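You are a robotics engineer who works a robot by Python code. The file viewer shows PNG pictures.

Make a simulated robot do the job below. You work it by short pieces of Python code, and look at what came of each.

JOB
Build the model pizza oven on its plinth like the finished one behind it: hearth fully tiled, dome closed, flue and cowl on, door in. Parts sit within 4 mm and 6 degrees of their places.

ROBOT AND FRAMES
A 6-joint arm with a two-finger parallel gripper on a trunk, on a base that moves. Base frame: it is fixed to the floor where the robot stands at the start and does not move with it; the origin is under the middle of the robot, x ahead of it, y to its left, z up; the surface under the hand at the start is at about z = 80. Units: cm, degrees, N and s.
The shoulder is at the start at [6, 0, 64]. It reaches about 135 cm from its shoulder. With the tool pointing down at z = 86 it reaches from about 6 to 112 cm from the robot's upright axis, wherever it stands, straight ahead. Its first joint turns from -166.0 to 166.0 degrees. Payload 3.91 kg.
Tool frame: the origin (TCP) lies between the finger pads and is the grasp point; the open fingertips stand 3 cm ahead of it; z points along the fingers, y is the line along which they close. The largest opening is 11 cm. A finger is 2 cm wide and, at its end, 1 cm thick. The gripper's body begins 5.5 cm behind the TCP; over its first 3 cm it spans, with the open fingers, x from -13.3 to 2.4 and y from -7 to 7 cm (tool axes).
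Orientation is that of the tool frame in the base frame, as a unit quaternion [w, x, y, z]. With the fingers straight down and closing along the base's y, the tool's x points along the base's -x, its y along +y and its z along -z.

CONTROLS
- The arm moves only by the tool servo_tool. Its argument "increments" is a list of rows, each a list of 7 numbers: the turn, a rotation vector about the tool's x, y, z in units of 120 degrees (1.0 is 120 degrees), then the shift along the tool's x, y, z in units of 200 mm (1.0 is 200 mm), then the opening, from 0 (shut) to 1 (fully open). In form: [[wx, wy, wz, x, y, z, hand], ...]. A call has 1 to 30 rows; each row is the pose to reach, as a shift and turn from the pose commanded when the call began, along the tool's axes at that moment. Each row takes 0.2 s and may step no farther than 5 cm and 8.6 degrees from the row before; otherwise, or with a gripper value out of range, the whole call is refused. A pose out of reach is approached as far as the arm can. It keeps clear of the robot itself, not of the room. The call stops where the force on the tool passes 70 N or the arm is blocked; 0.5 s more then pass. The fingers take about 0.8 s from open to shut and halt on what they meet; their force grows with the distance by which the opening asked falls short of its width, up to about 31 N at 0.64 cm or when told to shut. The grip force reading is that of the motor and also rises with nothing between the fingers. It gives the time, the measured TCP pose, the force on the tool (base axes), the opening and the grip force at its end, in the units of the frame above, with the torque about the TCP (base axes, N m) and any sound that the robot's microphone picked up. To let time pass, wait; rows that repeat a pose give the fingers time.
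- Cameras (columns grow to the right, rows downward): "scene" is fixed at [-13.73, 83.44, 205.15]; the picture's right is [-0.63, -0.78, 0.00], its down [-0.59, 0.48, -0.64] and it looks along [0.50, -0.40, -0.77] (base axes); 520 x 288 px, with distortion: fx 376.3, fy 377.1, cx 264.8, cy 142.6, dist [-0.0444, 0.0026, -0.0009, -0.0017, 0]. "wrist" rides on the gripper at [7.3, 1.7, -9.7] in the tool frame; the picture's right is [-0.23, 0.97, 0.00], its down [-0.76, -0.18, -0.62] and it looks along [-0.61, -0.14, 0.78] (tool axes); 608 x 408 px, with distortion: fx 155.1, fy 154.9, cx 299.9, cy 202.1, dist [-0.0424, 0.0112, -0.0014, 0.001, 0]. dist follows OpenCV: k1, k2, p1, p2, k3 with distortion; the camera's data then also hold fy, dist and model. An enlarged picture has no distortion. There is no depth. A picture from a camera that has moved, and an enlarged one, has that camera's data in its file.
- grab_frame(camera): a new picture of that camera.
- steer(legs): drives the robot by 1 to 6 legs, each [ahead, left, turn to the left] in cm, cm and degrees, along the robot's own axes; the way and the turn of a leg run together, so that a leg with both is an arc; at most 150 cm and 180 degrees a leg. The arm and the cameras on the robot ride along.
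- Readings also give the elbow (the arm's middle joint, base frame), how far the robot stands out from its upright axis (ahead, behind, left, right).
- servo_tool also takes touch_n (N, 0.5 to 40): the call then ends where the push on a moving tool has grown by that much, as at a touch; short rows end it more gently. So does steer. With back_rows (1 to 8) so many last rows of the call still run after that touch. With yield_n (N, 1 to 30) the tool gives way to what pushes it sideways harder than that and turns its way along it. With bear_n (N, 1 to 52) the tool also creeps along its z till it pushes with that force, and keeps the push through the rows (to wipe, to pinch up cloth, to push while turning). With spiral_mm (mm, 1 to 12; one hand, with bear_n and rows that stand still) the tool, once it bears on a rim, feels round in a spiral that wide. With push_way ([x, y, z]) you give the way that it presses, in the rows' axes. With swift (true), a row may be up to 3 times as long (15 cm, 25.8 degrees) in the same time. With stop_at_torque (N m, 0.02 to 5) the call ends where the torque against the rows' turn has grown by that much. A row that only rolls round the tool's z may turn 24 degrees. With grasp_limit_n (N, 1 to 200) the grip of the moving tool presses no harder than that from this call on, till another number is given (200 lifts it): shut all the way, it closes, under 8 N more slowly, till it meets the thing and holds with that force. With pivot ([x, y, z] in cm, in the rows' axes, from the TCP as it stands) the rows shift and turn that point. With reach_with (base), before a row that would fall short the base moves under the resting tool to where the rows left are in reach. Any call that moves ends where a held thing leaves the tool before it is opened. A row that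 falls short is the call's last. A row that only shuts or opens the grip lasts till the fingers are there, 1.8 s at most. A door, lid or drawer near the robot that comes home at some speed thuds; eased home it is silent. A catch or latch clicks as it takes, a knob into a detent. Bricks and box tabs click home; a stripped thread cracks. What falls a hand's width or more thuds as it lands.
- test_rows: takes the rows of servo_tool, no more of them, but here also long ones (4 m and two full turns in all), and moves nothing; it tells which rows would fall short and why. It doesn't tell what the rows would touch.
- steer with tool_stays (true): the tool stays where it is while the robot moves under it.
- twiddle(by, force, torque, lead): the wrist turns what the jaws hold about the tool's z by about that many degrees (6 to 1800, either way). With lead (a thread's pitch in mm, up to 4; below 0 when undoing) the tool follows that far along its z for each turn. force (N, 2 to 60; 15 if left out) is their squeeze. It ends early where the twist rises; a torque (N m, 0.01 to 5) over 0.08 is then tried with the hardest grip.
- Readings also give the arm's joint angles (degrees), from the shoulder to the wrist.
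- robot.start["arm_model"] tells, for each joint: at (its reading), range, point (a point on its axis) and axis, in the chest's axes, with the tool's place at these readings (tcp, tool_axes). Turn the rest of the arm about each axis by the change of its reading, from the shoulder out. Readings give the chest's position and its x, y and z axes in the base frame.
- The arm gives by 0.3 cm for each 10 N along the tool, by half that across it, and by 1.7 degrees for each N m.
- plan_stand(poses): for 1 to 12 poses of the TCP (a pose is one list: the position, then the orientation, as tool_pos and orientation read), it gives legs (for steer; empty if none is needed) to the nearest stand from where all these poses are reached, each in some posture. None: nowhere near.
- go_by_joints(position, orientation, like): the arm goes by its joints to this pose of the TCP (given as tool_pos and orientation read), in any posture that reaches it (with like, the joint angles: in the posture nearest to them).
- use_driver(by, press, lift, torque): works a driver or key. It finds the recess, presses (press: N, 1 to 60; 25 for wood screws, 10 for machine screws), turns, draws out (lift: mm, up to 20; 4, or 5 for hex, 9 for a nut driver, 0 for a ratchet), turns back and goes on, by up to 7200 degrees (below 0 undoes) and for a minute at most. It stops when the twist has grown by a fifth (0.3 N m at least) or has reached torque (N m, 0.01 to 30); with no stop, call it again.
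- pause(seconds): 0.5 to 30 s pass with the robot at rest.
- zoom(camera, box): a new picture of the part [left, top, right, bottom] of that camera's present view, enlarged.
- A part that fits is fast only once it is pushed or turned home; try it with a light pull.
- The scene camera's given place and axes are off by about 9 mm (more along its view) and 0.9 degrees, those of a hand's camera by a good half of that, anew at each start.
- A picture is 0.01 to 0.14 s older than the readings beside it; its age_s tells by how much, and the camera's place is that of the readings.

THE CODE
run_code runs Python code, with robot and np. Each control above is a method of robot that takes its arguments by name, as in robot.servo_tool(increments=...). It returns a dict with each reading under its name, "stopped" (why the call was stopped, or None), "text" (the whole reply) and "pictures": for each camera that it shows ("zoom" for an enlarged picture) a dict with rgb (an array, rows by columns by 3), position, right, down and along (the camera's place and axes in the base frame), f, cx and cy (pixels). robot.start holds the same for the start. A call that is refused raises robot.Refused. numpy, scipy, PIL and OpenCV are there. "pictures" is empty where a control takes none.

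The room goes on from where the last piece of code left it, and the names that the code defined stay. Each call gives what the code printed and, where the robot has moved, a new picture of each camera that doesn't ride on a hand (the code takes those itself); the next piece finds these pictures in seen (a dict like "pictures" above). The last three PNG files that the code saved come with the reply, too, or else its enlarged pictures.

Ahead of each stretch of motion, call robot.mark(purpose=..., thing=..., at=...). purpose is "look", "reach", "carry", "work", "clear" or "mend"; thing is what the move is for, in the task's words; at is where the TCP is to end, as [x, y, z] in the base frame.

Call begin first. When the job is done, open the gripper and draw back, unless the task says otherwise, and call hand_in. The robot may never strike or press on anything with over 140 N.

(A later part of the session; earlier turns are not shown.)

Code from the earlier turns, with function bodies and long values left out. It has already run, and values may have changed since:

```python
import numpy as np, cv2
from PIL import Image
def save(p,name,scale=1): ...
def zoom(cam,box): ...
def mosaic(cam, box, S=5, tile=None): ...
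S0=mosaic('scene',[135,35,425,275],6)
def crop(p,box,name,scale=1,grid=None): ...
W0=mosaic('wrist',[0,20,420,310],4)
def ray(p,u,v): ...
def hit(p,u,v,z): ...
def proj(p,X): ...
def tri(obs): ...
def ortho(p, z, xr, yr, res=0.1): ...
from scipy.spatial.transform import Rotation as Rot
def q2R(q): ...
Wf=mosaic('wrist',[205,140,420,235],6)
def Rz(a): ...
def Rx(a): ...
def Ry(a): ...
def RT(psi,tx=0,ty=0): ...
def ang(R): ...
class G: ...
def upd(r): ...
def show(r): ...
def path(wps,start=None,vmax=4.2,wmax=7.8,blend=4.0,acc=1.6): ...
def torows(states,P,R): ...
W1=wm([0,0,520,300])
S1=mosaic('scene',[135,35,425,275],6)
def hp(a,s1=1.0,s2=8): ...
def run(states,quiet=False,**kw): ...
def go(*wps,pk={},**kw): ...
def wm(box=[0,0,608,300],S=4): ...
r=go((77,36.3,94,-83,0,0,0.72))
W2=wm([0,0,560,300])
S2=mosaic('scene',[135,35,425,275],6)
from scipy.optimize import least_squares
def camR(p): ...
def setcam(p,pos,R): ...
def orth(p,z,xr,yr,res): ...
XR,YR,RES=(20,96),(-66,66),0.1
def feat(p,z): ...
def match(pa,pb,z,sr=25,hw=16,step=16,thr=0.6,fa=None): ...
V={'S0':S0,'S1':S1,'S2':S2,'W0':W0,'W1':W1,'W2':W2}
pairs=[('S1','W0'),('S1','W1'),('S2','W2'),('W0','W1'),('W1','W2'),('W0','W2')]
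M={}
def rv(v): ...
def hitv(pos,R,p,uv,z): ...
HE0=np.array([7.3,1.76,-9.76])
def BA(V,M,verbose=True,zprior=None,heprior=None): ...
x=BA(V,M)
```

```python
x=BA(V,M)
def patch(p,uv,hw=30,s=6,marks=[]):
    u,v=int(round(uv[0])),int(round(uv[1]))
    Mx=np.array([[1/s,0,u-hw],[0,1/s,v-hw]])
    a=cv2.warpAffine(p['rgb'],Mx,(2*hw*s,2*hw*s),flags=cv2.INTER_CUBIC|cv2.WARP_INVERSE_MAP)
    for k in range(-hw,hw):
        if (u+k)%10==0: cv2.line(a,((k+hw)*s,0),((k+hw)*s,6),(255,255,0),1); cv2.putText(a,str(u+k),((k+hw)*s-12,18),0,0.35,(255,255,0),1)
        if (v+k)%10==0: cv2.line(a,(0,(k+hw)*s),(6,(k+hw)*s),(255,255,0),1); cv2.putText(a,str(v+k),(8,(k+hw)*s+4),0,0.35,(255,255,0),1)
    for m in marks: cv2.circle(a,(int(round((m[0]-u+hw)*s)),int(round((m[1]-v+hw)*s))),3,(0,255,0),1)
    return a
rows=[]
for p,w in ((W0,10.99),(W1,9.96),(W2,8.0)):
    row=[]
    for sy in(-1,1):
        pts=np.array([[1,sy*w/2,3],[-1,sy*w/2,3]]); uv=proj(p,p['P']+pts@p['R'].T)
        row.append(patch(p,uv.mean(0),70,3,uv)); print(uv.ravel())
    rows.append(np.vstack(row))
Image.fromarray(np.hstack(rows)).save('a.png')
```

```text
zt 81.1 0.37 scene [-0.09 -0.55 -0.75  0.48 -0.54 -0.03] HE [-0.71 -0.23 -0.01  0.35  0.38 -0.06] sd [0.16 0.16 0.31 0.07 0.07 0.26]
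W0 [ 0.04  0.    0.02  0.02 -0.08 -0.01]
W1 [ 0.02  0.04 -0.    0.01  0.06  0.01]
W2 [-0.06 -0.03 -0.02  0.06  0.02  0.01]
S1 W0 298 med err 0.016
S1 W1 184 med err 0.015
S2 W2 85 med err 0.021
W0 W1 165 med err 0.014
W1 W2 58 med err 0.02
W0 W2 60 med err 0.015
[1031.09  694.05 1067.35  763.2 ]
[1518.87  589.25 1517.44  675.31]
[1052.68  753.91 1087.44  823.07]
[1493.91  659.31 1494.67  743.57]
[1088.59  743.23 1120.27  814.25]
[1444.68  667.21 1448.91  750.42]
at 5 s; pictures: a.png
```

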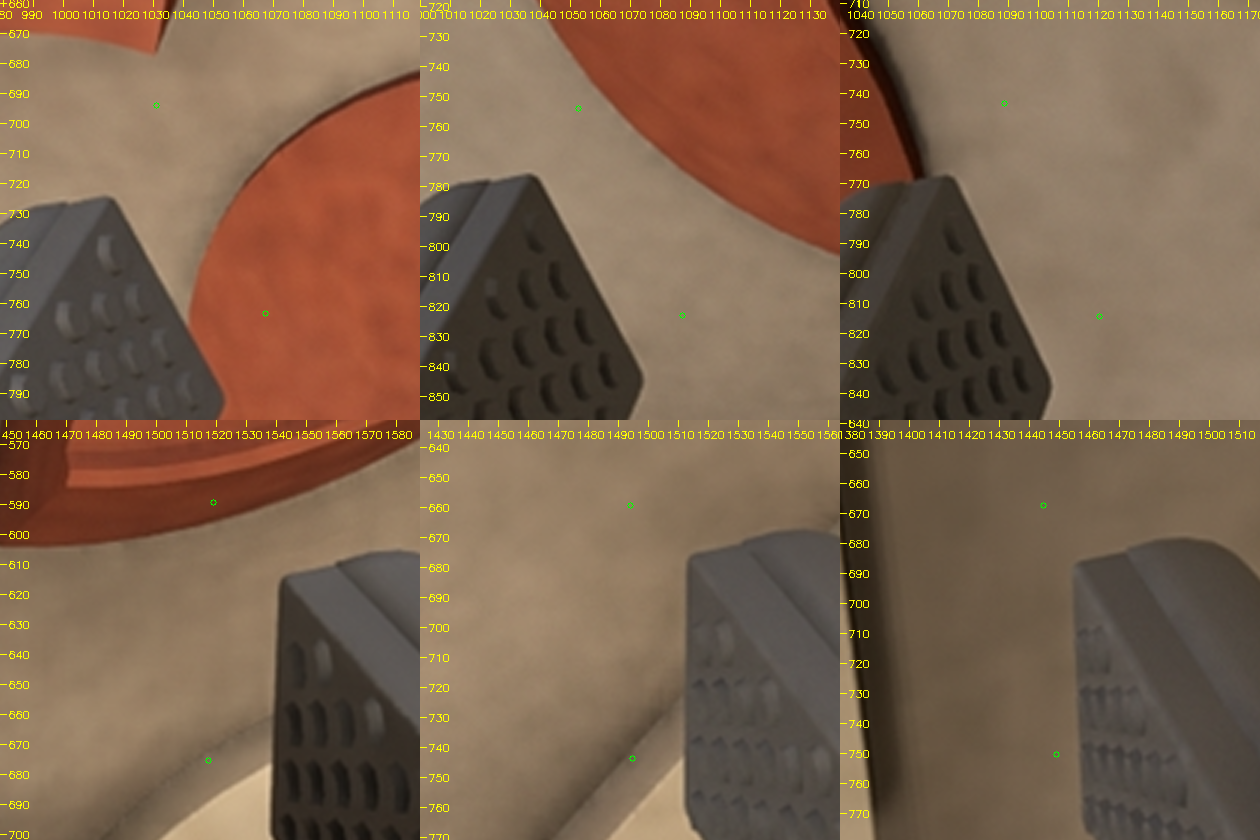

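```python
FING=[(W0,10.99,[(1015.5,723.5),(1054,793),(1541,613.5),(1538,698)]),(W1,9.93,[(1038,775),(1075,845),(1513,676.5),(1512,760)]),(W2,7.96,[(1070.5,766.5),(1105,837),(1457.5,686),(1460,770)])]
RC0=Rot.from_matrix(np.array([p['R'].T@p['R0'] for p in (W0,W1,W2)])).mean().as_matrix()
def BA(V,M,verbose=True,zprior=None):
    wn=[k for k in V if k[0]=='W']; N0=16
    def unpack(x):
        out={}
        for k,p in V.items():
            if k[0]=='S': out[k]=(p['pos0']+x[1:4],rv(x[4:7])@p['R0'])
            else:
                i=N0+6*wn.index(k); d=x[i:i+6]; Rt=p['R']
                base=0.5*(p['pos0']+p['P']+Rt@HE0)
                out[k]=(base+Rt@x[7:10]+d[:3],rv(d[3:])@rv(Rt@x[10:13])@p['R0'])
        return out
    def fres(x):
        r=[]; Rc=rv(x[10:13])@RC0; t=HE0+x[7:10]
        for p,w,uv in FING:
            a=1+x[13]; h=w/2+x[14]; zf=3+x[15]
            X=(np.array([[a,-h,zf],[-a,-h,zf],[a,h,zf],[-a,h,zf]])-t)@Rc
            r.append((X[:,:2]/X[:,2:]*p['f']+[p['cx'],p['cy']]-np.array(uv)).ravel())
        return np.concatenate(r)
    def res(x):
        c=unpack(x); r=[]
        for (a,b),m in M.items():
            if len(m)==0: continue
            e=(hitv(*c[a],V[a],m[:,:2],x[0])-hitv(*c[b],V[b],m[:,2:4],x[0]))[:,:2].ravel()/0.03
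            r.append(np.sign(e)*np.sqrt(4*np.log1p(e*e/4)))
        r+= [fres(x)/1.5,x[13:16]/np.array([.1,.1,.02]),x[1:4]/1.0,x[4:7]/0.7,x[7:10]/0.8,x[10:13]/0.4,(x[N0:].reshape(-1,6)/np.array([.08,.08,.08,.1,.1,.1])).ravel(),[(x[0]-80)/1.0]]
        if zprior: r.append([(x[0]-zprior[0])/zprior[1]])
        return np.concatenate(r)
    x0=np.zeros(N0+6*len(wn)); n=min(len(G.x),len(x0)); x0[:n]=G.x[:n]
    s=least_squares(res,x0); x=s.x; G.x=x
    c=unpack(x)
    for k in V: setcam(V[k],*c[k])
    G.HEt=HE0+x[7:10]; G.HER=rv(x[10:13])@RC0; G.zt=x[0]
    sd=np.sqrt(np.diag(np.linalg.inv(s.jac.T@s.jac)))
    if verbose:
        print('zt',x[0].round(3),sd[0].round(2),'scene',x[1:7],'HE',x[7:13],'sd',sd[7:13],'fing',x[13:16],np.abs(fres(x)).max())
        for i,k in enumerate(wn): print(k,x[N0+6*i:N0+6+6*i])
        print([(a,b,len(m),float(np.median(np.linalg.norm((hitv(*c[a],V[a],m[:,:2],x[0])-hitv(*c[b],V[b],m[:,2:4],x[0]))[:,:2],axis=1)).round(3))) for (a,b),m in M.items() if len(m)])
    return x
G.x=G.x[:13]
x=BA(V,M)
```

```text
zt 80.148 0.12 scene [-0.24 -0.37 -1.41  0.48 -0.54 -0.06] HE [-0.66 -0.19  0.87  0.34  0.39 -0.02] sd [0.07 0.03 0.12 0.06 0.06 0.1 ] fing [-0.03  0.14 -0.  ] 2.412350957914896
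W0 [ 0.04  0.02  0.03  0.01 -0.09  0.  ]
W1 [ 0.02  0.03  0.   -0.01  0.06  0.02]
W2 [-0.05 -0.05 -0.03  0.05  0.03  0.02]
[('S1', 'W0', 298, 0.016), ('S1', 'W1', 184, 0.015), ('S2', 'W2', 85, 0.021), ('W0', 'W1', 165, 0.014), ('W1', 'W2', 58, 0.02), ('W0', 'W2', 60, 0.015)]
at 5 s; pictures: none, as the robot has not moved
```

```python
def snap(p,uv,w=4):
    g=cv2.cvtColor(p['rgb'],cv2.COLOR_RGB2GRAY)
    c=cv2.cornerSubPix(g,np.array([[uv]],np.float32),(w,w),(-1,-1),(3,30,0.01))[0,0]
    return c if np.linalg.norm(c-uv)<w else np.array(uv,float)
def T(*obs,s=True):
    X,e=tri([(p,*(snap(p,(u,v)) if s else (u,v))) for p,u,v in obs]); return X,e
print('recess fl',*T((S1,1315,900),(W0,415,415),(W1,374/.8,584/.8)))
print('recess fr',*T((S1,1413,832),(W0,246,459),(W1,373/.8,671/.8)))
print('neck r',*T((S1,1349,778),(W0,385,586)))
print('base',*T((S1,1541,799),(W0,41,431),(W1,344/.8,718/.8)))
print('T3 a',*T((S1,416,747),(W2,995/.75,198/.75),(W1,1321/.8,570/.8)))
print('T3 b',*T((S1,467,784),(W2,858/.75,258/.75)))
print('T3 c',*T((S2,589,619),(W2,1042/.75,596/.75),(W1,1160/.8,726/.8)))
print('T3 d',*T((S2,633,659),(W2,952/.75,606/.75),(W1,1113/.8,699/.8)))
print('T1 a',*T((S1,123,750),(W1,1684/.8,493/.8)))
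print('T1 b',*T((S1,221,896),(W1,1614/.8,274/.8)))
print('T2 a',*T((S1,363,912),(W1,1397/.8,311/.8)))
print('T2 b',*T((S1,459,912),(W1,1265/.8,344/.8)))
Image.fromarray(np.hstack([ortho(S1,82.6,(26,60),(-16,18),0.04),ortho(W0,82.6,(26,60),(-16,18),0.04)])).save('a.png')
```

```text
recess fl [30.4   7.68 83.3 ] [0.01, 0.01, 0.01]
recess fr [30.01 -1.34 83.31] [0.01, 0.0, 0.01]
neck r [35.82 -1.57 83.35] [0.01, 0.01]
base [ 26.83 -10.97  81.98] [0.05, 0.01, 0.05]
T3 a [79.07 44.91 81.7 ] [0.02, 0.01, 0.01]
T3 b [74.15 43.93 81.67] [0.02, 0.02]
T3 c [81.   28.84 81.74] [0.01, 0.02, 0.02]
T3 d [75.96 28.61 81.71] [0.02, 0.02, 0.01]
T1 a [91.75 60.66 81.72] [0.0, 0.0]
T1 b [76.33 61.53 82.03] [0.03, 0.03]
T2 a [69.81 54.92 81.66] [0.0, 0.0]
T2 b [65.76 50.17 81.67] [0.01, 0.01]
at 5 s; pictures: a.png
```

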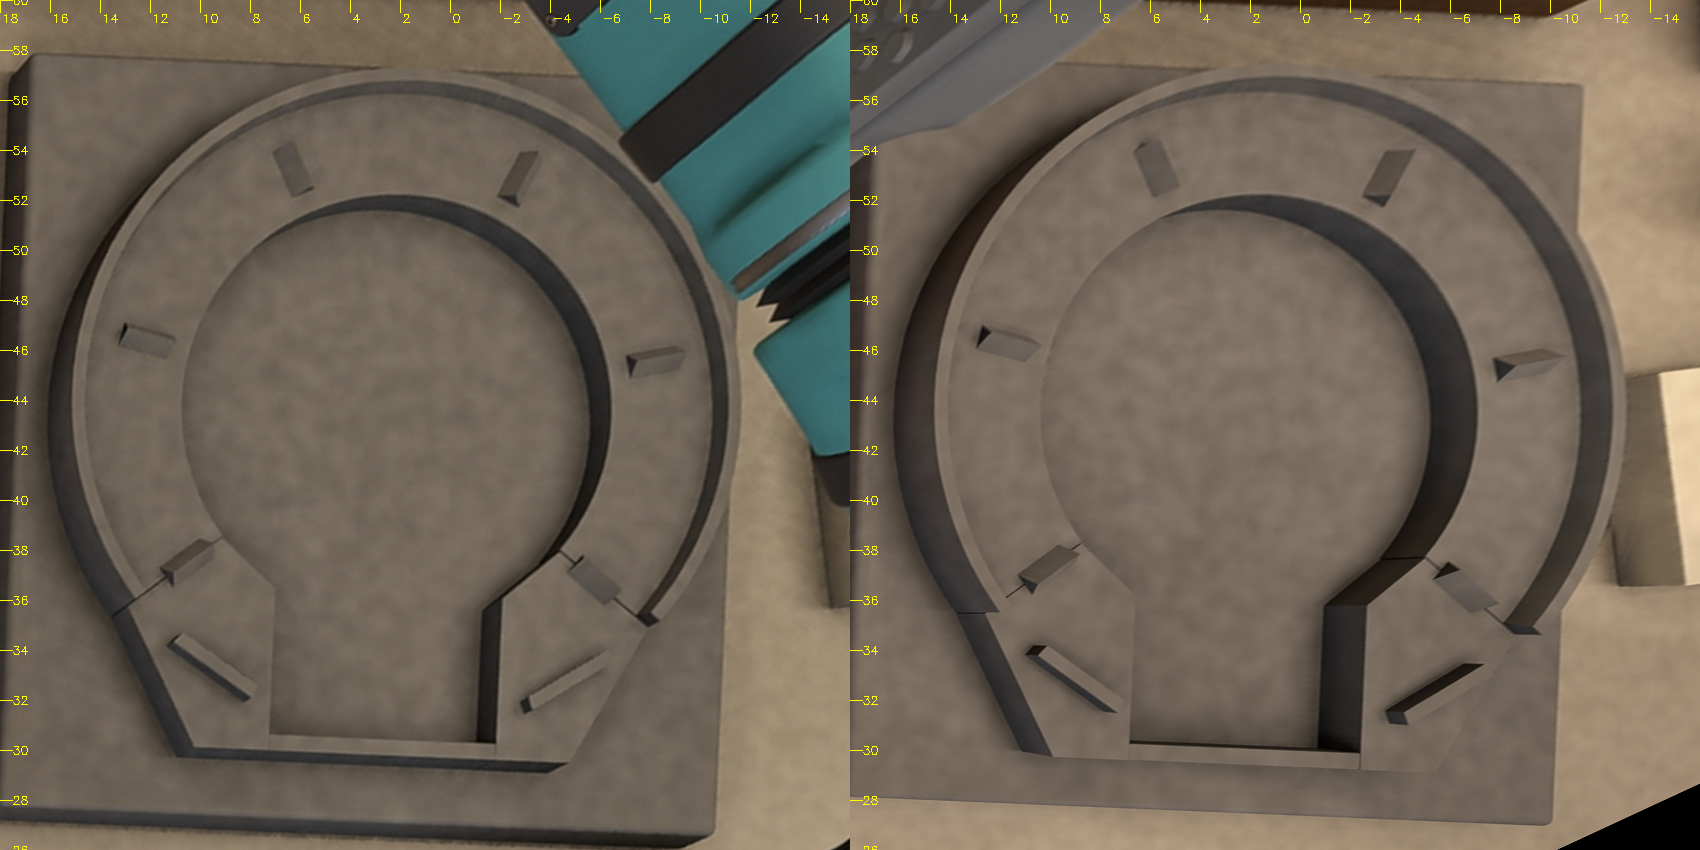

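```python
from scipy.ndimage import map_coordinates
def earclip(P):
    P=np.asarray(P,float); idx=list(range(len(P))); cr=lambda a,b:a[0]*b[1]-a[1]*b[0]
    sg=np.sign(sum(cr(P[i],P[(i+1)%len(P)]) for i in idx)); out=[]
    while len(idx)>3:
        for k in range(len(idx)):
            a,b,c=idx[k-1],idx[k],idx[(k+1)%len(idx)]
            if sg*cr(P[b]-P[a],P[c]-P[b])<=1e-9: continue
            if any(sg*cr(P[b]-P[a],P[j]-P[a])>0 and sg*cr(P[c]-P[b],P[j]-P[b])>0 and sg*cr(P[a]-P[c],P[j]-P[c])>0 for j in idx if j not in(a,b,c)): continue
            out.append((a,b,c)); idx.pop(k); break
        else: out.append((idx[0],idx[1],idx[2])); idx.pop(1)
    return out+[tuple(idx)]
_ec={}
def loft(rings,closed=False,cap2d=None):
    """rings: (n,m,3) cross sections"""
    n,m,_=rings.shape; F=[]
    key=(n,m,closed,None if cap2d is None else tuple(np.round(np.ravel(cap2d)*2).astype(int)))
    if key not in _ec:
        for i in range(n if closed else n-1):
            i2=(i+1)%n
            for j in range(m):
                j2=(j+1)%m; F+=[(i*m+j,i*m+j2,i2*m+j2),(i*m+j,i2*m+j2,i2*m+j)]
        if not closed:
            for a,b,c in earclip(cap2d): F+=[(c,b,a),((n-1)*m+a,(n-1)*m+b,(n-1)*m+c)]
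        _ec[key]=np.array(F)
    return rings.reshape(-1,3),_ec[key]
def sector(prof,a0,a1,n=10,closed=False):
    prof=np.array(prof,float); m=len(prof)
    a0=np.radians(a0)*np.ones(m); a1=np.radians(a1)*np.ones(m)
    t=np.linspace(0,1,n+1)[:n if closed else n+1,None]; A=a0+(a1-a0)*t
    return loft(np.stack([prof[:,0]*np.cos(A),prof[:,0]*np.sin(A),prof[:,1]+0*A],-1),closed,None if closed else prof)
def prism(poly,z0,z1):
    poly=np.array(poly,float)
    return loft(np.stack([np.c_[poly,np.full(len(poly),z)] for z in(z0,z1)]),False,poly)
def join(*ms):
    Vs=[];Fs=[];o=0
    for v,f in ms: Vs.append(v);Fs.append(f+o);o+=len(v)
    return np.vstack(Vs),np.vstack(Fs)
def xf(m,R,t): return m[0]@R.T+np.asarray(t,float),m[1]
def box(x0,x1,y0,y1,z0,z1): return prism([(x0,y0),(x1,y0),(x1,y1),(x0,y1)],z0,z1)
def occluded(o,X,mesh,eps=0.06):
    v,f=mesh; A=v[f[:,0]]; e1=v[f[:,1]]-A; e2=v[f[:,2]]-A; D=X-o; L=np.linalg.norm(D,axis=1); D=D/L[:,None]
    s=o-A; N=np.cross(e1,e2); q=np.cross(s,e1); w=np.cross(e2,s)
    det=-(D@N.T); det[np.abs(det)<1e-12]=1e-12
    u=(D@w.T)/det; vv=(D@q.T)/det; t=(s*N).sum(1)[None,:]/det
    return ((u>1e-4)&(vv>1e-4)&(u+vv<1.0001)&(t>0)&(t<L[:,None]-eps)).any(1)
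def medges(mesh):
    d={}
    for k,t in enumerate(mesh[1]):
        for a,b in((t[0],t[1]),(t[1],t[2]),(t[2],t[0])): d.setdefault((min(a,b),max(a,b)),[]).append(k)
    return np.array([(a,b,fs[0],fs[-1]) for (a,b),fs in d.items()])
def gripmesh(p):
    h=p['w']/2+0.1; Rt,Pt=toolpose(p)
    return xf(join(box(-1.1,1.1,h,h+1.3,-6,3.1),box(-1.1,1.1,-h-1.3,-h,-6,3.1),box(-1.2,1.2,h,h+2.0,-6,1.0),box(-1.2,1.2,-h-2,-h,-6,1.0),box(-2.5,2.45,-6.5,6.5,-9,-5.3)),Rt,Pt)
def toolpose(p):
    Rt=camR(p)@G.HER.T; return Rt,p['position']-Rt@G.HEt
def samples(mesh,p,occ=None,ds=0.35,sharp=24,E=None):
    v,f=mesh; E=medges(mesh) if E is None else E
    N=np.cross(v[f[:,1]]-v[f[:,0]],v[f[:,2]]-v[f[:,0]]); ar=np.linalg.norm(N,axis=1); N=N/np.maximum(ar,1e-12)[:,None]
    fr=((p['position']-v[f[:,0]])*N).sum(1)>0
    sel=((N[E[:,2]]*N[E[:,3]]).sum(1)<np.cos(np.radians(sharp)))|(fr[E[:,2]]!=fr[E[:,3]])
    out=[]
    for a,b,_,_ in E[sel]:
        L=np.linalg.norm(v[a]-v[b])
        if L<0.08: continue
        n=max(1,int(round(L/ds)))
        out+=[(a,b,(k+.5)/n) for k in range(n)]
    out=np.array(out); a=out[:,0].astype(int); b=out[:,1].astype(int); t=out[:,2:]
    X=v[a]*(1-t)+v[b]*t
    ok=~occluded(p['position'],X,mesh)&((X-p['position'])@p['along']>2)
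    if occ is not None: ok&=~occluded(p['position'],X,occ,0.15)
    if 'w' in p: ok&=~occluded(p['position'],X,gripmesh(p),0.0)
    uv=proj(p,X); H,W=p['rgb'].shape[:2]
    ok&=(uv[:,0]>8)&(uv[:,1]>8)&(uv[:,0]<W-8)&(uv[:,1]<H-8)
    return a[ok],b[ok],t[ok]
def blur(p):
    if 'bl' not in p: p['bl']=cv2.GaussianBlur(np.sqrt(p['rgb'].astype(np.float32)+4),(0,0),0.8)
    return p['bl']
def search(p,uv,n,rng,thr=0.07):
    R_=int(np.ceil(rng.max()))+2; k=np.arange(-R_,R_+.1,0.5); tg=np.c_[-n[:,1],n[:,0]]; im=blur(p); pr=0
    for o in(-2,0,2):
        Q=(uv[:,None,:]+n[:,None,:]*k[None,:,None]+tg[:,None,:]*o).astype(np.float32)
        pr=pr+cv2.remap(im,Q[...,0],Q[...,1],cv2.INTER_LINEAR,borderMode=cv2.BORDER_REPLICATE)/3
    g=np.linalg.norm(pr[:,2:]-pr[:,:-2],axis=2); kk=k[1:-1]
    pk=(g[:,1:-1]>=g[:,:-2])&(g[:,1:-1]>g[:,2:]); gg=g[:,1:-1]; k2=kk[1:-1]
    sc=np.where(pk&(gg>thr)&(np.abs(k2)[None]<=rng[:,None]),np.sqrt(gg)*np.exp(-0.5*(k2[None]/(rng[:,None]*0.6))**2),0)
    j=sc.argmax(1); i=np.arange(len(uv)); ok=sc[i,j]>0
    d=0.5*(g[i,j]-g[i,j+2])/np.minimum(g[i,j]-2*g[i,j+1]+g[i,j+2],-1e-9)
    return k2[j]+np.clip(d,-1,1)*0.5,ok,gg[i,j]
def fit(fn,par,free,views,rngs=(0.5,0.3,0.2,0.12,0.08),occ=None,prior={},verbose=True,keep=None):
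    par=dict(par); p0=dict(par)
    for rg in rngs:
        mesh=fn(par); E=medges(mesh); C=[]
        for p in views:
            a,b,t=samples(mesh,p,occ,E=E); v=mesh[0]
            if keep is not None and len(a):
                k=keep(v[a]*(1-t)+v[b]*t,p); a,b,t=a[k],b[k],t[k]
            if len(a)==0: continue
            X=v[a]*(1-t)+v[b]*t; uv=proj(p,X); dv=v[b]-v[a]; d=proj(p,X+0.01*dv/np.linalg.norm(dv,axis=1)[:,None])-uv; d/=np.linalg.norm(d,axis=1)[:,None]+1e-9; n=np.c_[-d[:,1],d[:,0]]
            sc=p['f']/((X-p['position'])@p['along'])
            s,ok,g=search(p,uv,n,np.maximum(rg*sc,2.0))
            C.append((p,a[ok],b[ok],t[ok],n[ok],(uv+n*s[:,None])[ok],np.hypot(0.7,max(0.015,rg*0.15)*sc[ok]),np.sqrt(np.minimum(g[ok]/0.4,1)),len(a)))
        def res(x,raw=False):
            q=dict(par); q.update(zip(free,x)); v=fn(q)[0]; r=[]
            for p,a,b,t,n,tq,sg,w,_ in C:
                e=((proj(p,v[a]*(1-t)+v[b]*t)-tq)*n).sum(1)
                r.append(e if raw else w*np.sign(e)*np.sqrt(2*np.log1p((e/sg)**2/2)))
            if raw: return r
            r.append([(q[k]-p0[k])/prior.get(k,10 if k in('th','rx','ry') else 1.0) for k in free])
            return np.concatenate(r)
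        s=least_squares(res,[par[k] for k in free],diff_step=None,max_nfev=25); par.update(zip(free,s.x))
    sd=np.sqrt(np.diag(np.linalg.inv(s.jac.T@s.jac)))
    if verbose: print(' '.join(f'{k}={par[k]:.2f}'+(f'(±{d:.2f})' if d>(0.3 if k in('th','rx','ry') else 0.03) else '') for k,d in zip(free,sd)),'| inl',[f'{int((np.abs(e)<1.5*c[6]).sum())}/{c[8]}' for e,c in zip(res(s.x,True),C)])
    return par
def overlay(mesh,p,size=500,occ=None,pad=0.15,col=(0,255,0)):
    a,b,t=samples(mesh,p,occ,ds=0.2); v=mesh[0]; H,W=p['rgb'].shape[:2]
    if len(a)==0: return np.zeros((size,size,3),np.uint8)
    uv=proj(p,v[a]*(1-t)+v[b]*t); lo,hi=uv.min(0),uv.max(0); c=(lo+hi)/2; h=(hi-lo).max()*(0.5+pad)+4; s=size/(2*h)
    im=cv2.warpAffine(p['rgb'],np.array([[s,0,-(c[0]-h)*s],[0,s,-(c[1]-h)*s]]),(size,size),flags=cv2.INTER_CUBIC)
    for q in (uv-(c-h))*s: cv2.circle(im,(int(q[0]*16),int(q[1]*16)),10,col,-1,cv2.LINE_AA,4)
    return im
def showfit(mesh,views,name='a.png',size=500,**k): Image.fromarray(np.hstack([overlay(mesh,p,size,**k) for p in views])).save(name)
def place(m,q): return xf(m,Rz(q['th'])@Ry(q.get('ry',0))@Rx(q.get('rx',0)),[q['x'],q['y'],q['z']])
def ribm(r0,r1,w,h,a):
    m=loft(np.array([[(r,-w,0),(r,w,0),(r,0,h)] for r in(r0,r1)],float),False,[(-1,0),(1,0),(0,1)]); return xf(m,Rz(a),[0,0,0])
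def plinth(q):
    A=q['A']; ri=q['ri']; c,s=np.cos(np.radians(A)),np.sin(np.radians(A))
    ms=[sector([(ri,-q['d']),(q['ro'],-q['d']),(q['ro'],q['hl']),(q['rl'],q['hl']),(q['rl'],0),(ri,0)],-A,A,40)]
    for sg in(1,-1):
        ms.append(prism([(ri*c,sg*ri*s),(q['ro']*c,sg*q['ro']*s),(q['xf'],sg*q['yf']),(q['xf'],sg*q['hw']),(q['xn'],sg*q['hw'])][::sg],-q['d'],0))
    ms.append(box(q['xf'],q['xt'],-q['hw'],q['hw'],-q['d'],0))
    for k in(-5,-3,-1,1,3,5): ms.append(ribm(q['r0'],q['r1'],q['rw'],q['rh'],k*q['B']/5))
    return place(join(*ms),q)
PL=dict(x=43.5,y=2.6,z=83.3,th=-2.5,A=128.5,B=128.5,ri=8.55,ro=13.1,rl=12.55,hl=0.55,d=1.4,xf=-13.9,xt=-13.3,yf=7.5,hw=4.5,xn=-7.45,r0=9.2,r1=11.3,rw=0.4,rh=0.4)
PL=fit(plinth,PL,['x','y','th'],[S1,W0,W1],rngs=(0.4,0.2))
PL=fit(plinth,PL,list(PL),[S1,W0,W1],rngs=(0.25,0.2,0.12,0.08,0.08))
showfit(plinth(PL),[S1,W0],size=750,pad=0.03)
```

```text
x=43.44 y=2.63 th=-2.32 | inl ['691/1174', '614/1102', '445/739']
x=43.29 y=2.65 z=83.32 th=-2.40 A=128.19 B=128.55 ri=8.56 ro=13.26 rl=12.74 hl=0.61 d=1.16 xf=-13.74 xt=-13.10 yf=7.47 hw=4.53 xn=-7.33 r0=9.36 r1=11.35 rw=0.49 rh=0.52 | inl ['1061/1164', '987/1096', '685/736']
at 5 s; pictures: a.png
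```

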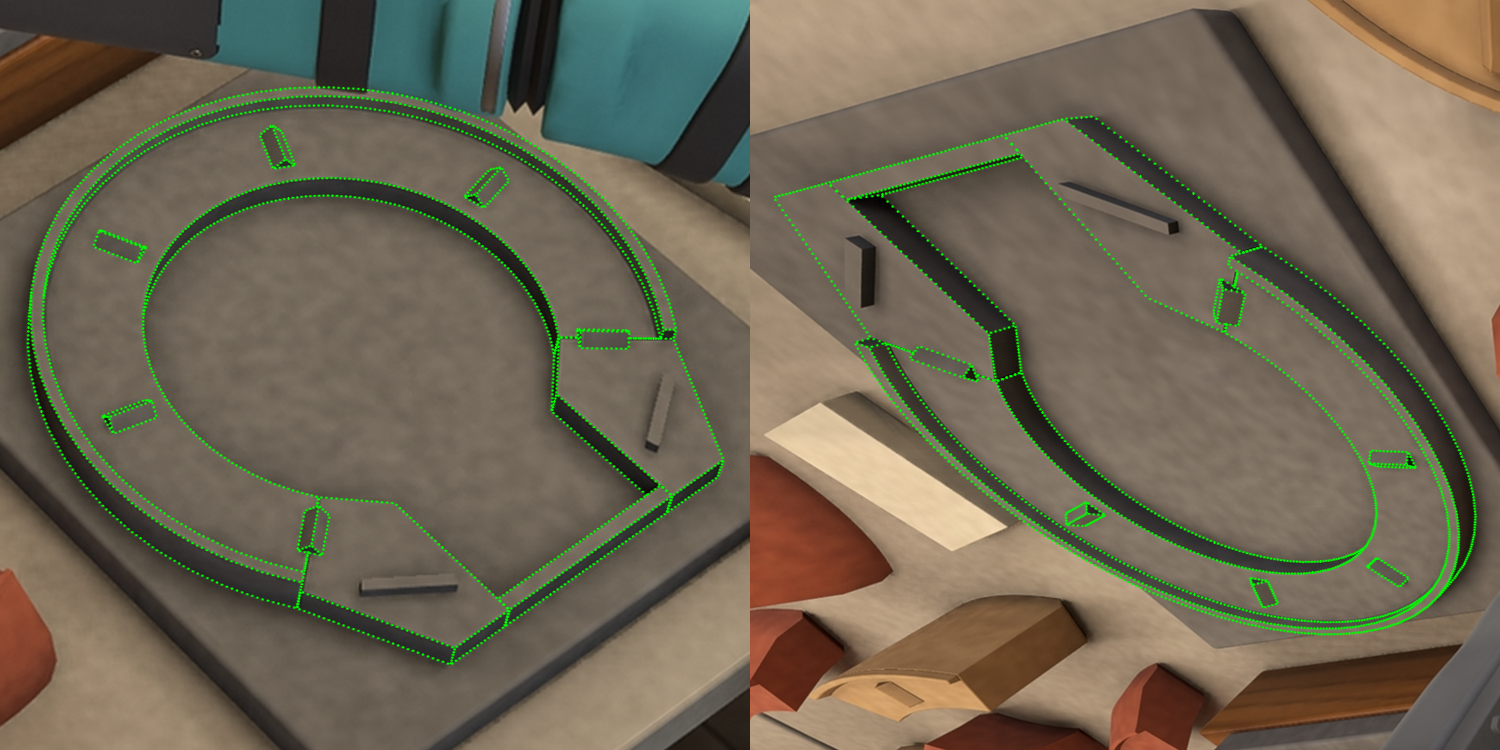

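```python
def band(q):
    # frame: origin at the middle of the tile's width; circle centre at x=-c
    R_,c,w=q['R'],q['c'],q['w']; x0,x1=c-w/2,c+w/2
    a=np.linspace(np.arccos(np.clip(x1/R_,-1,1)),np.arccos(np.clip(x0/R_,-1,1)),9)
    P=np.c_[R_*np.cos(a)-c,R_*np.sin(a)]
    return place(prism(np.vstack([P,P[::-1]*[1,-1]]),0,q['h']),q)
def seg(q):
    R_,w=q['R'],q['w']; c=R_-w/2; A=np.arccos((R_-w)/R_); a=np.linspace(-A,A,21)
    return place(prism(np.c_[R_*np.cos(a)-c,R_*np.sin(a)],0,q['h']),q)
def rect(q): return place(box(-q['w']/2,q['w']/2,-q['l']/2,q['l']/2,0,q['h']),q)
ZT=G.zt
T3=dict(x=77.55,y=36.57,z=ZT,th=186.9,R=8.35,c=0.7,w=5.05,h=1.55)
T3=fit(band,T3,['x','y','th','R','c','w','h'],[S1,S2,W1,W2],rngs=(0.3,0.2,0.12,0.08))
T1=dict(x=84.0,y=58.6,z=ZT,th=-93.5,R=8.35,w=5.05,h=1.55)
T1=fit(seg,T1,['x','y','th','R','w','h'],[S1,W1])
T2=dict(x=61.6,y=52.9,z=ZT,th=86,R=8.35,c=-4.5,w=5.05,h=1.55)
T2=fit(band,T2,['x','y','th','R','c','w','h'],[S1,W0,W1])
cs=[hit(W0,*uv,81.7) for uv in [(166,687),(220,655),(403,776),(349,799)]]; print(np.array(cs))
T4=dict(x=np.mean(cs,0)[0],y=np.mean(cs,0)[1],z=ZT,th=95,w=5.6,l=8.7,h=1.55)
T4=fit(rect,T4,['x','y','th','w','l'],[W0,W1])
Image.fromarray(np.hstack([overlay(band(T3),W2,400),overlay(seg(T1),W1,400),overlay(band(T2),S1,400),overlay(rect(T4),W0,400)])).save('a.png')
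```

```text
x=77.57 y=36.56 th=186.88 R=8.34 c=0.60 w=5.05 h=1.53 | inl ['170/194', '174/194', '112/118', '122/122']
x=84.05 y=58.68 th=-93.91 R=8.33 w=5.08 h=1.50 | inl ['170/184', '152/154']
x=61.60 y=53.03 th=85.55 R=8.33 c=-4.57 w=5.06 h=1.51 | inl ['168/177', '125/156', '131/138']
[[ 37.41 -22.76  81.7 ]
 [ 36.65 -17.15  81.7 ]
 [ 45.43 -16.01  81.7 ]
 [ 46.09 -21.57  81.7 ]]
x=41.36 y=-19.41 th=97.16 w=5.69 l=8.83 | inl ['100/115', '101/124']
at 5 s; pictures: a.png
```

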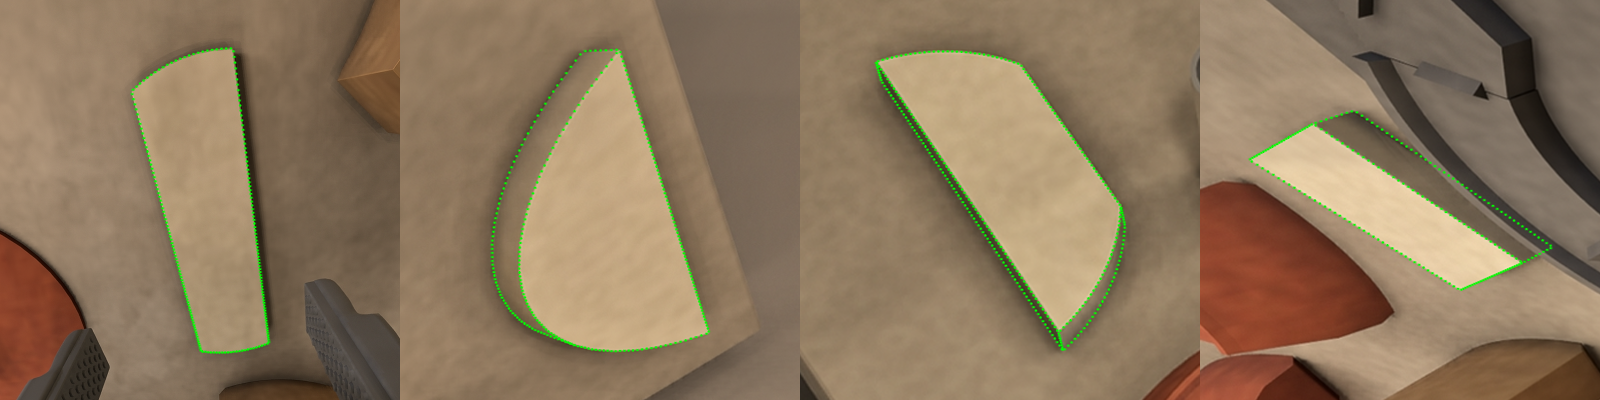

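```python
for p in (W0,W1,W2):
    Rt,Pt=toolpose(p); print(Pt,ang(Rt),'act-cmd',Pt-p['C'][:3],ang(Rt)-p['C'][3:6],'read-act',p['P']-Pt,'cam-act',p['pos0']-p['R']@HE0-Pt)
```

```text
[ 42.06  42.09 104.63] [0.01 0.11 0.04] act-cmd [0.1  0.08 0.11] [ 0.01  0.11 -0.07] read-act [-0.1  -0.08 -0.11] cam-act [0.   0.06 0.02]
[ 58.83  38.74 103.34] [-39.89  -0.05  -0.03] act-cmd [-0.17 -0.26  0.34] [ 0.11 -0.05 -0.03] read-act [-0.   -0.06 -0.01] cam-act [-0.05  0.   -0.01]
[76.69 36.15 94.52] [-83.07   0.17   0.12] act-cmd [-0.31 -0.15  0.52] [-0.07  0.17  0.12] read-act [0.06 0.02 0.04] cam-act [0.04 0.04 0.04]
at 5 s; pictures: none, as the robot has not moved
```

```python
G.aoff=np.zeros(3)
def setoff(p):
    Rt,Pt=toolpose(p); a=ang(Rt); a[0]+=360*round((p['C'][3]-a[0])/360)
    G.off=Pt-p['C'][:3]; G.aoff=a-p['C'][3:6]; return Pt,a
def A2C(w):
    w=np.array(w,float); w[:3]-=G.off; w[3:6]-=G.aoff; return w
def cur(): return np.r_[G.C[:3]+G.off,G.C[3:6]+G.aoff,G.C[6]]
def goa(*wps,pk={},then=[],**kw):
    st=path([A2C(w) for w in wps],start=G.C,**pk)
    for h in then:
        s=st[-1].copy(); s[6]=h; st=np.vstack([st,s])
    return run(st,**kw)
setoff(W2)
r=goa((77.57,36.56,88,-83.12,0,0,0.62),(77.57,36.56,83.55,-83.12,0,0,0.6),then=[0],pk=dict(vmax=3))
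W3=wm([100,0,520,300],3); crop(W3,[0,0,W3['rgb'].shape[1],W3['rgb'].shape[0]],'a.png',0.7)
```

```text
t 7.7 P [77.87 36.64 83.5 ] ang [-82.94  -0.15  -0.17] F [-0.2, 0.2, -0.8] T [-0.05, -0.05, 0.0] w 5.15 gf 30.9 stop None J [-27.0, 22.2, 0.0, 85.9, -0.2, 71.5, 110.0]
   > joints allow a turn about the tool's z of: [60.0, -280.0]
   read-cmd [-0.01 -0.07  0.47] [ 0.1   0.01 -0.05]
at 8 s; pictures: scene, a.png
```

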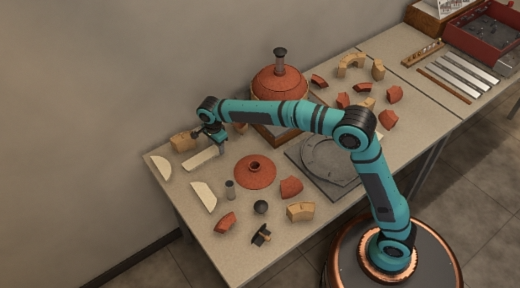

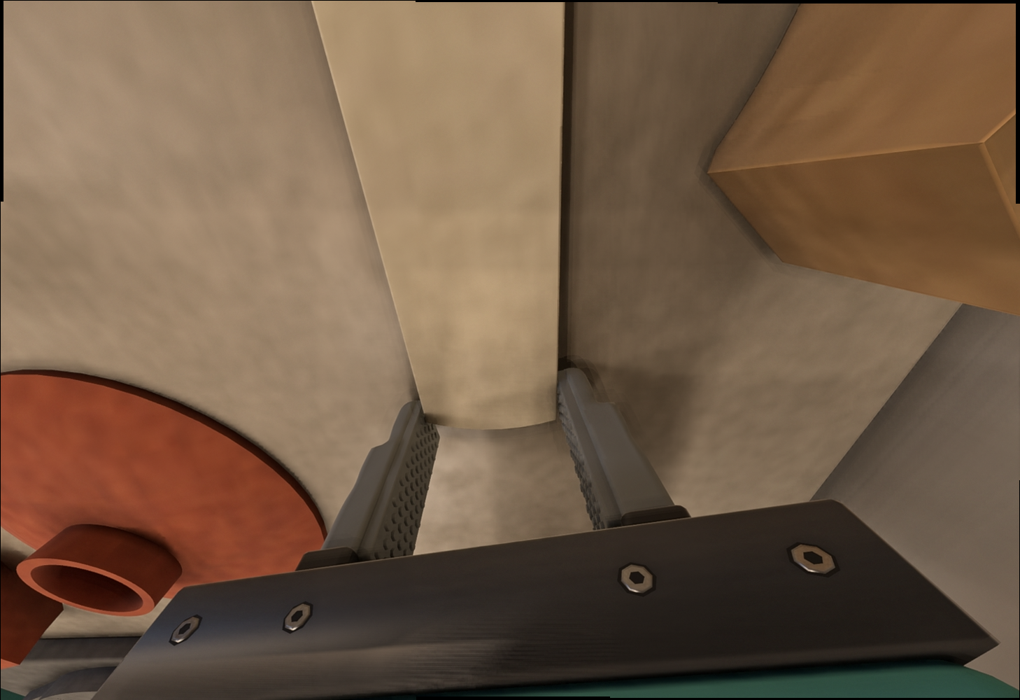

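```python
def sm(box,S=6):
    p=mosaic('scene',box,S); setcam(p,p['position']+G.x[1:4],rv(G.x[4:7])@Rot.from_matrix(camR(p)).as_matrix()); return p
def wcal(p):
    R0_=Rot.from_matrix(camR(p)).as_matrix(); base=0.5*(p['position']+p['P']+p['R']@HE0)
    setcam(p,base+p['R']@G.x[7:10],rv(p['R']@G.x[10:13])@R0_); return p
_wm=wm
def wm(box=[0,0,608,300],S=4): return wcal(_wm(box,S))
wcal(W3)
S3=sm([160,95,260,185]); crop(S3,[0,0,S3['rgb'].shape[1],S3['rgb'].shape[0]],'a.png',1.5)
print(G.last['text'])
print(toolpose(W3)[1], hit(W3,555/.7,420/.7,81.68), hit(W3,425/.7,414/.7,81.68))
```

```text
clock: 7.7
tool_pos: [77.87, 36.64, 83.5]
orientation: [0.002, 0.662, 0.749, 0.0]
force: [-0.2, 0.2, -0.8]
torque: [-0.05, -0.05, 0.0]
width: 5.15
gripper_force: 30.9
joint angles: [-27.0, 22.2, 0.0, 85.9, -0.2, 71.5, 110.0]
elbow: [29.86, 12.24, 117.19]
joints allow a turn about the tool's z of: [60.0, -280.0]
robot x, y, heading: [0.21, -0.04, -0.1]
stands out: [84.3, 30.5, 46.7, 30.5]
chest position: [6.34, 0.07, 63.96]
chest axes: [[1.0, 0.0, -0.0044], [0.0, 1.0, -0.0018], [0.0044, 0.0018, 1.0]]
[77.91 36.58 83.55] [80.3  36.39 81.68] [75.34 37.17 81.68]
at 8 s; pictures: a.png
```

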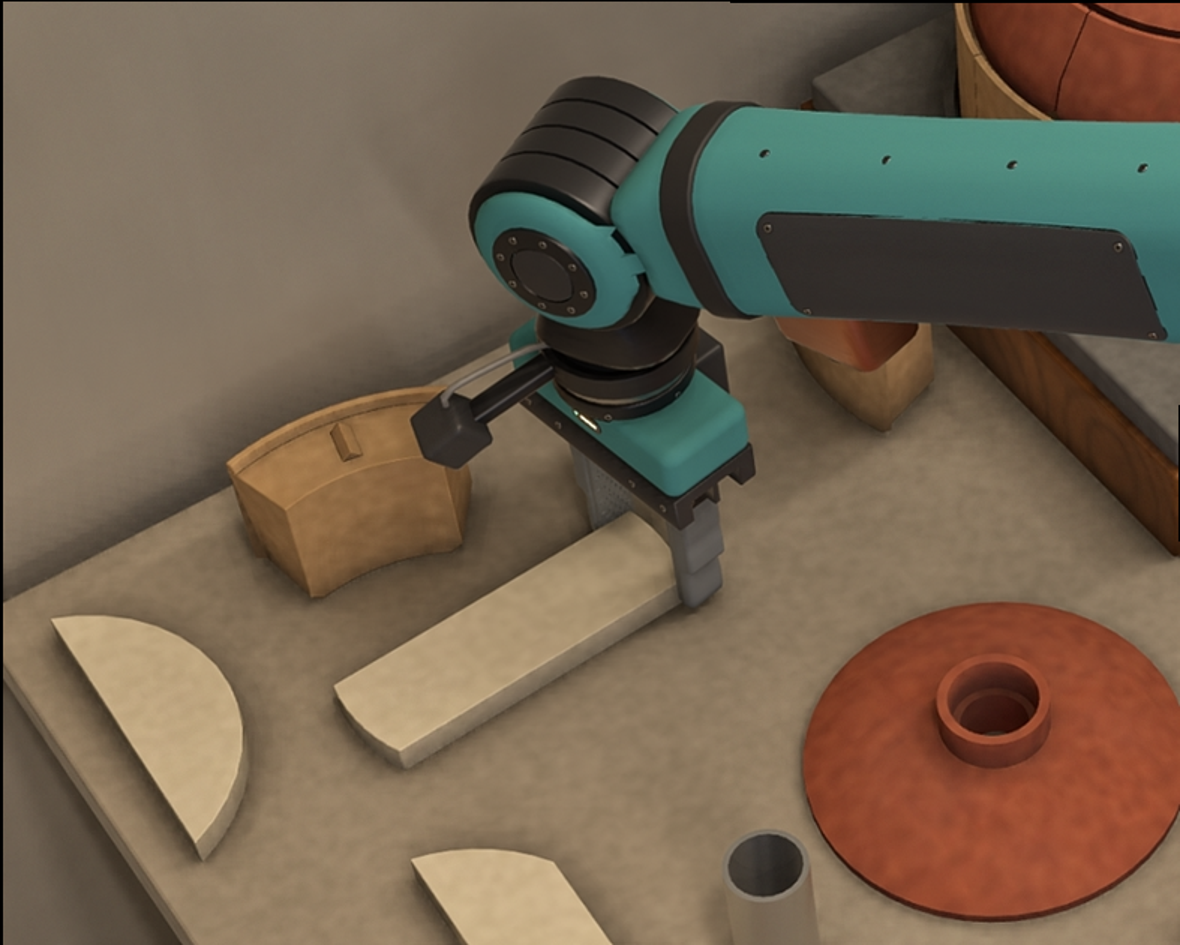

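```python
T3b=dict(T3); T3b.update(x=76.8,y=44.8)
T3b=fit(band,T3b,['x','y','th'],[S3,W3],rngs=(0.8,0.5,0.3,0.2,0.1))
T3b=fit(band,T3b,['x','y','th','z','rx','ry'],[S3,W3],rngs=(0.2,0.1))
showfit(band(T3b),[S3,W3],size=450)
```

```text
x=77.65 y=44.49 th=181.75 | inl ['114/194', '34/73']
Traceback (most recent call last):
  File "code22", line 4, in <module>
    T3b=fit(band,T3b,['x','y','th','z','rx','ry'],[S3,W3],rngs=(0.2,0.1))
  File "code17", line 112, in fit
    s=least_squares(res,[par[k] for k in free],diff_step=None,max_nfev=25); par.update(zip(free,s.x))
                         ~~~^^^
KeyError: 'rx'
at 8 s; pictures: none, as the robot has not moved
```

```python
cs=[hit(S3,335/1.5,687/1.5,81.68),hit(S3,402/1.5,751/1.5,81.68),hit(S3,632/1.5,512/1.5,81.68)]; print(np.array(cs))
d=cs[0]-cs[2]; th=np.degrees(np.arctan2(d[1],d[0]))+90; c=(cs[0]+cs[2])/2+2.525*np.array([np.cos(np.radians(th)),np.sin(np.radians(th)),0])
T3b=dict(T3); T3b.update(x=c[0],y=c[1],th=th,rx=0,ry=0); print(c,th)
T3b=fit(band,T3b,['x','y','th'],[S3,W3],rngs=(0.3,0.2,0.1))
T3c=fit(band,T3b,['x','y','th','z','rx','ry'],[S3,W3],rngs=(0.2,0.1))
showfit(band(T3c),[S3,W3],size=450)
```

```text
[[79.98 52.55 81.68]
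 [74.99 52.09 81.68]
 [79.98 36.38 81.68]]
[77.46 44.47 81.68] 179.99303694259444
x=77.64 y=44.50 th=179.95 | inl ['177/194', '33/70']
x=77.79 y=44.43 th=180.11 z=79.99 rx=0.11 ry=0.36 | inl ['179/194', '49/73']
at 8 s; pictures: a.png
```

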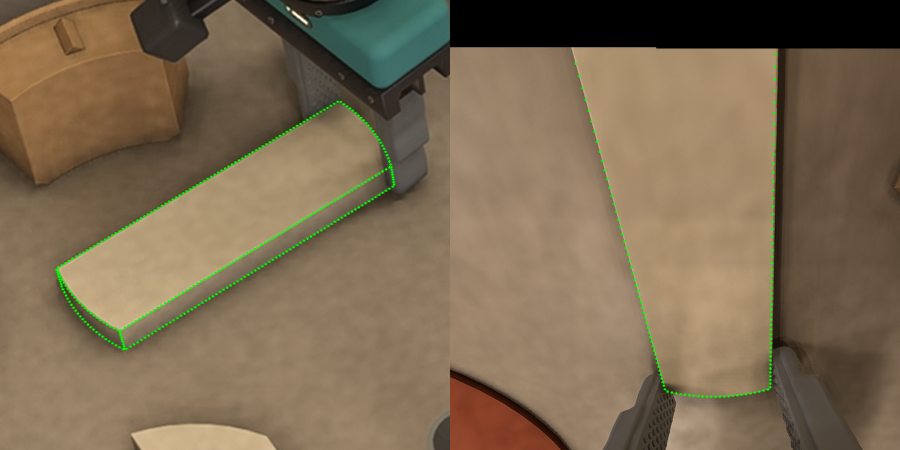

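```python
robot.mark(purpose='mend',thing='middle hearth tile',at=[77.55,44.5,83.55])
s=G.C.copy(); s[6]=0.66
st=np.vstack([s,path([A2C((77.55,44.5,83.55,-90,0,0,0.62))],start=s,vmax=2.5)])
for h in (0.54,0.48,0.44,0.38,0.0):
    s=st[-1].copy(); s[6]=h; st=np.vstack([st,s])
r=run(st)
W4=wm([100,0,520,300],3); crop(W4,[0,0,W4['rgb'].shape[1],W4['rgb'].shape[0]],'a.png',0.5)
```

```text
t 11.5 P [77.87 44.54 83.46] ang [-89.68  -0.24  -0.24] F [-1.6, -0.1, 0.4] T [-0.25, 0.1, -0.1] w 5.05 gf 30.6 stop None J [-31.9, 26.0, 0.0, 80.3, -0.4, 73.4, 121.7]
   > mean force: [-0.32, 0.08, 0.17]
   > joints allow a turn about the tool's z of: [50.0, -290.0]
   read-cmd [ 0.01 -0.11  0.43] [ 0.25 -0.08 -0.13]
at 12 s; pictures: scene, a.png
```

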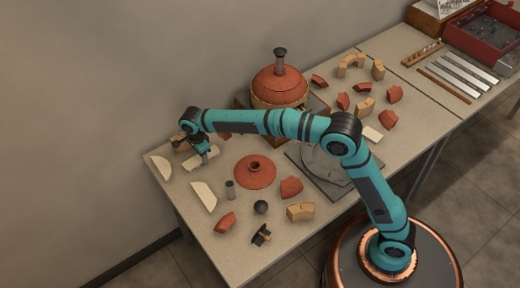

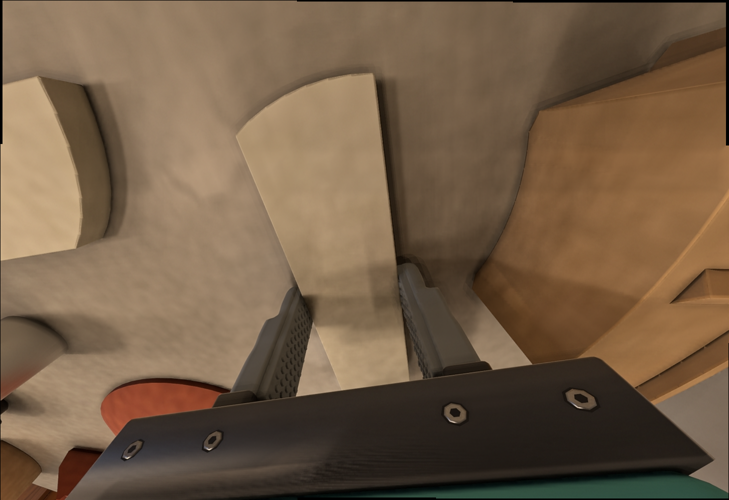

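```python
def pl2w(x,y,th=0,z=0):
    c=Rz(PL['th'])@[x,y,0]; return dict(x=PL['x']+c[0],y=PL['y']+c[1],z=PL['z']+z,th=PL['th']+th,rx=0,ry=0)
def qT(q):
    T_=np.eye(4); T_[:3,:3]=Rz(q['th'])@Ry(q.get('ry',0))@Rx(q.get('rx',0)); T_[:3,3]=[q['x'],q['y'],q['z']]; return T_
def Tq(T_,q={}):
    a=Rot.from_matrix(T_[:3,:3]).as_euler('ZYX',degrees=True); q=dict(q); q.update(x=T_[0,3],y=T_[1,3],z=T_[2,3],th=a[0],ry=a[1],rx=a[2]); return q
def sT(s):
    T_=np.eye(4); T_[:3,:3]=RT(*s[3:6]); T_[:3,3]=s[:3]; return T_
def Ts(T_,psi,h):
    a=ang(T_[:3,:3]); a[0]+=360*round((psi-a[0])/360); return np.r_[T_[:3,3],a,h]
def toolT(p):
    T_=np.eye(4); T_[:3,:3],T_[:3,3]=toolpose(p); return T_
inv=np.linalg.inv
SIX=['x','y','z','th','rx','ry']
def localize(p,mesh,occ=None,rngs=(0.5,0.3,0.15,0.08,0.06),prior=dict(x=.3,y=.3,z=.3,th=.4,rx=.3,ry=.3),keep=None):
    c=toolpose(p)[1]; m0=(mesh[0]-c,mesh[1]); q=dict(x=c[0],y=c[1],z=c[2],th=0,rx=0,ry=0)
    q=fit(lambda q:place(m0,q),q,SIX,[p],rngs=rngs,occ=occ,prior=prior,verbose=True,keep=keep)
    T_=qT(q); T0=np.eye(4); T0[:3,3]=c; D=T0@inv(T_)
    setcam(p,D[:3,:3]@p['position']+D[:3,3],D[:3,:3]@camR(p))
    Pt,a=setoff(p); print('tool',Pt,a,'off',G.off,G.aoff,'read-act',p['P']-Pt)
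q=dict(T3); q.update(x=77.85,y=44.5,th=180.2,rx=0,ry=0)
q=fit(band,q,SIX,[W4],rngs=(0.3,0.2,0.1,0.06),prior=dict(z=.1,rx=.5,ry=.5))
G.H=inv(toolT(W4))@qT(q); print(G.H)
tgt=pl2w(0.65,0,0,-PL['d'])
s=Ts(qT(tgt)@inv(G.H),88,0); print(s)
robot.mark(purpose='carry',thing='middle hearth tile',at=[float(v) for v in s[:3]])
c=cur()
r=goa((c[0],c[1],95,c[3],0,0,0),(s[0]+2,s[1]+3,95,s[3]-12,0,0,0),(s[0],s[1],s[2]+3.0,s[3],0,0,0),pk=dict(blend=[3.5,4]))
W5=wm([40,0,580,300],4); crop(W5,[0,0,W5['rgb'].shape[1],W5['rgb'].shape[0]],'a.png',0.5)
```

```text
x=77.88 y=44.66 z=80.13 th=179.97 rx=0.04 ry=0.13(±0.47) | inl ['88/94']
[[ 0.   -1.   -0.01  0.05]
 [-1.   -0.    0.    0.01]
 [-0.    0.01 -1.    3.25]
 [ 0.    0.    0.    1.  ]]
[43.96  2.65 85.4  87.86 -0.08 -0.29  0.  ]
t 18.2 P [44.4   2.69 88.24] ang [87.73 -0.17 -0.32] F [0.3, -0.1, -2.5] T [-0.01, -0.03, 0.0] w 5.05 gf 30.6 stop None J [-3.8, -19.2, 0.0, 127.4, 0.3, 71.8, -83.9]
   > joints allow a turn about the tool's z of: [250.0, -80.0]
   read-cmd [ 0.13 -0.11  0.36] [-0.2 -0.  -0.2]
at 18 s; pictures: scene, a.png
```

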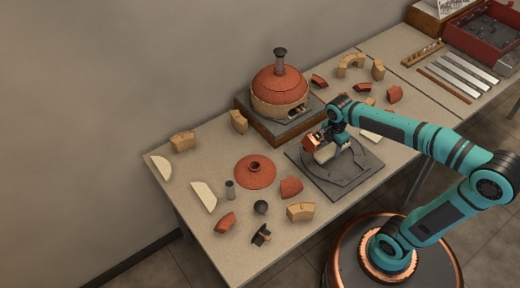

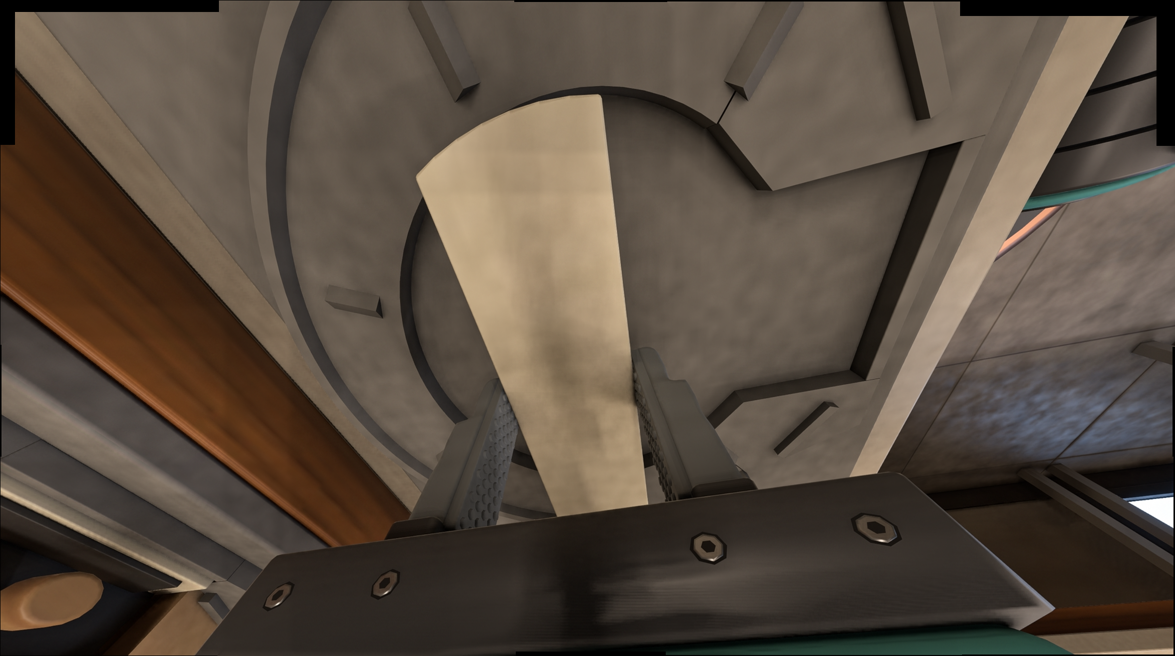

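```python
def inhand(p,fn,q0,prior=dict(x=.3,y=.3,z=.2,th=2,rx=2,ry=2),rngs=(0.3,0.2,0.1,0.06),occ=None,extra=[]):
    q=Tq(toolT(p)@G.H,q0)
    q=fit(fn,q,SIX,[p]+extra,rngs=rngs,prior=prior,occ=occ); H=inv(toolT(p))@qT(q)
    D=inv(G.H)@H; print('in-hand change',D[:3,3],Rot.from_matrix(D[:3,:3]).as_rotvec(degrees=True)); G.H=H; return q
held=band(Tq(toolT(W5)@G.H,T3))
localize(W5,plinth(PL),occ=held)
q=inhand(W5,band,T3)
showfit(join(plinth(PL),band(q)),[W5],size=900,pad=0.02)
s=Ts(qT(tgt)@inv(G.H),88,0); print(s,cur())
```

```text
x=44.56 y=2.57 z=88.19 th=-0.08 rx=0.05 ry=0.02 | inl ['482/547']
tool [44.32  2.98 88.19] [87.68 -0.06 -0.29] off [0.05 0.18 0.31] [-0.25  0.1  -0.17] read-act [ 0.08 -0.29  0.05]
x=44.30 y=2.95 z=84.93 th=-2.51 rx=0.03 ry=-0.20(±0.97) | inl ['92/95']
in-hand change [-0.01  0.   -0.01] [ 0.03 -0.18  0.06]
[43.97  2.64 85.41 87.8  -0.26 -0.26  0.  ] [44.32  2.98 88.19 87.68 -0.06 -0.29  0.  ]
at 18 s; pictures: a.png
```

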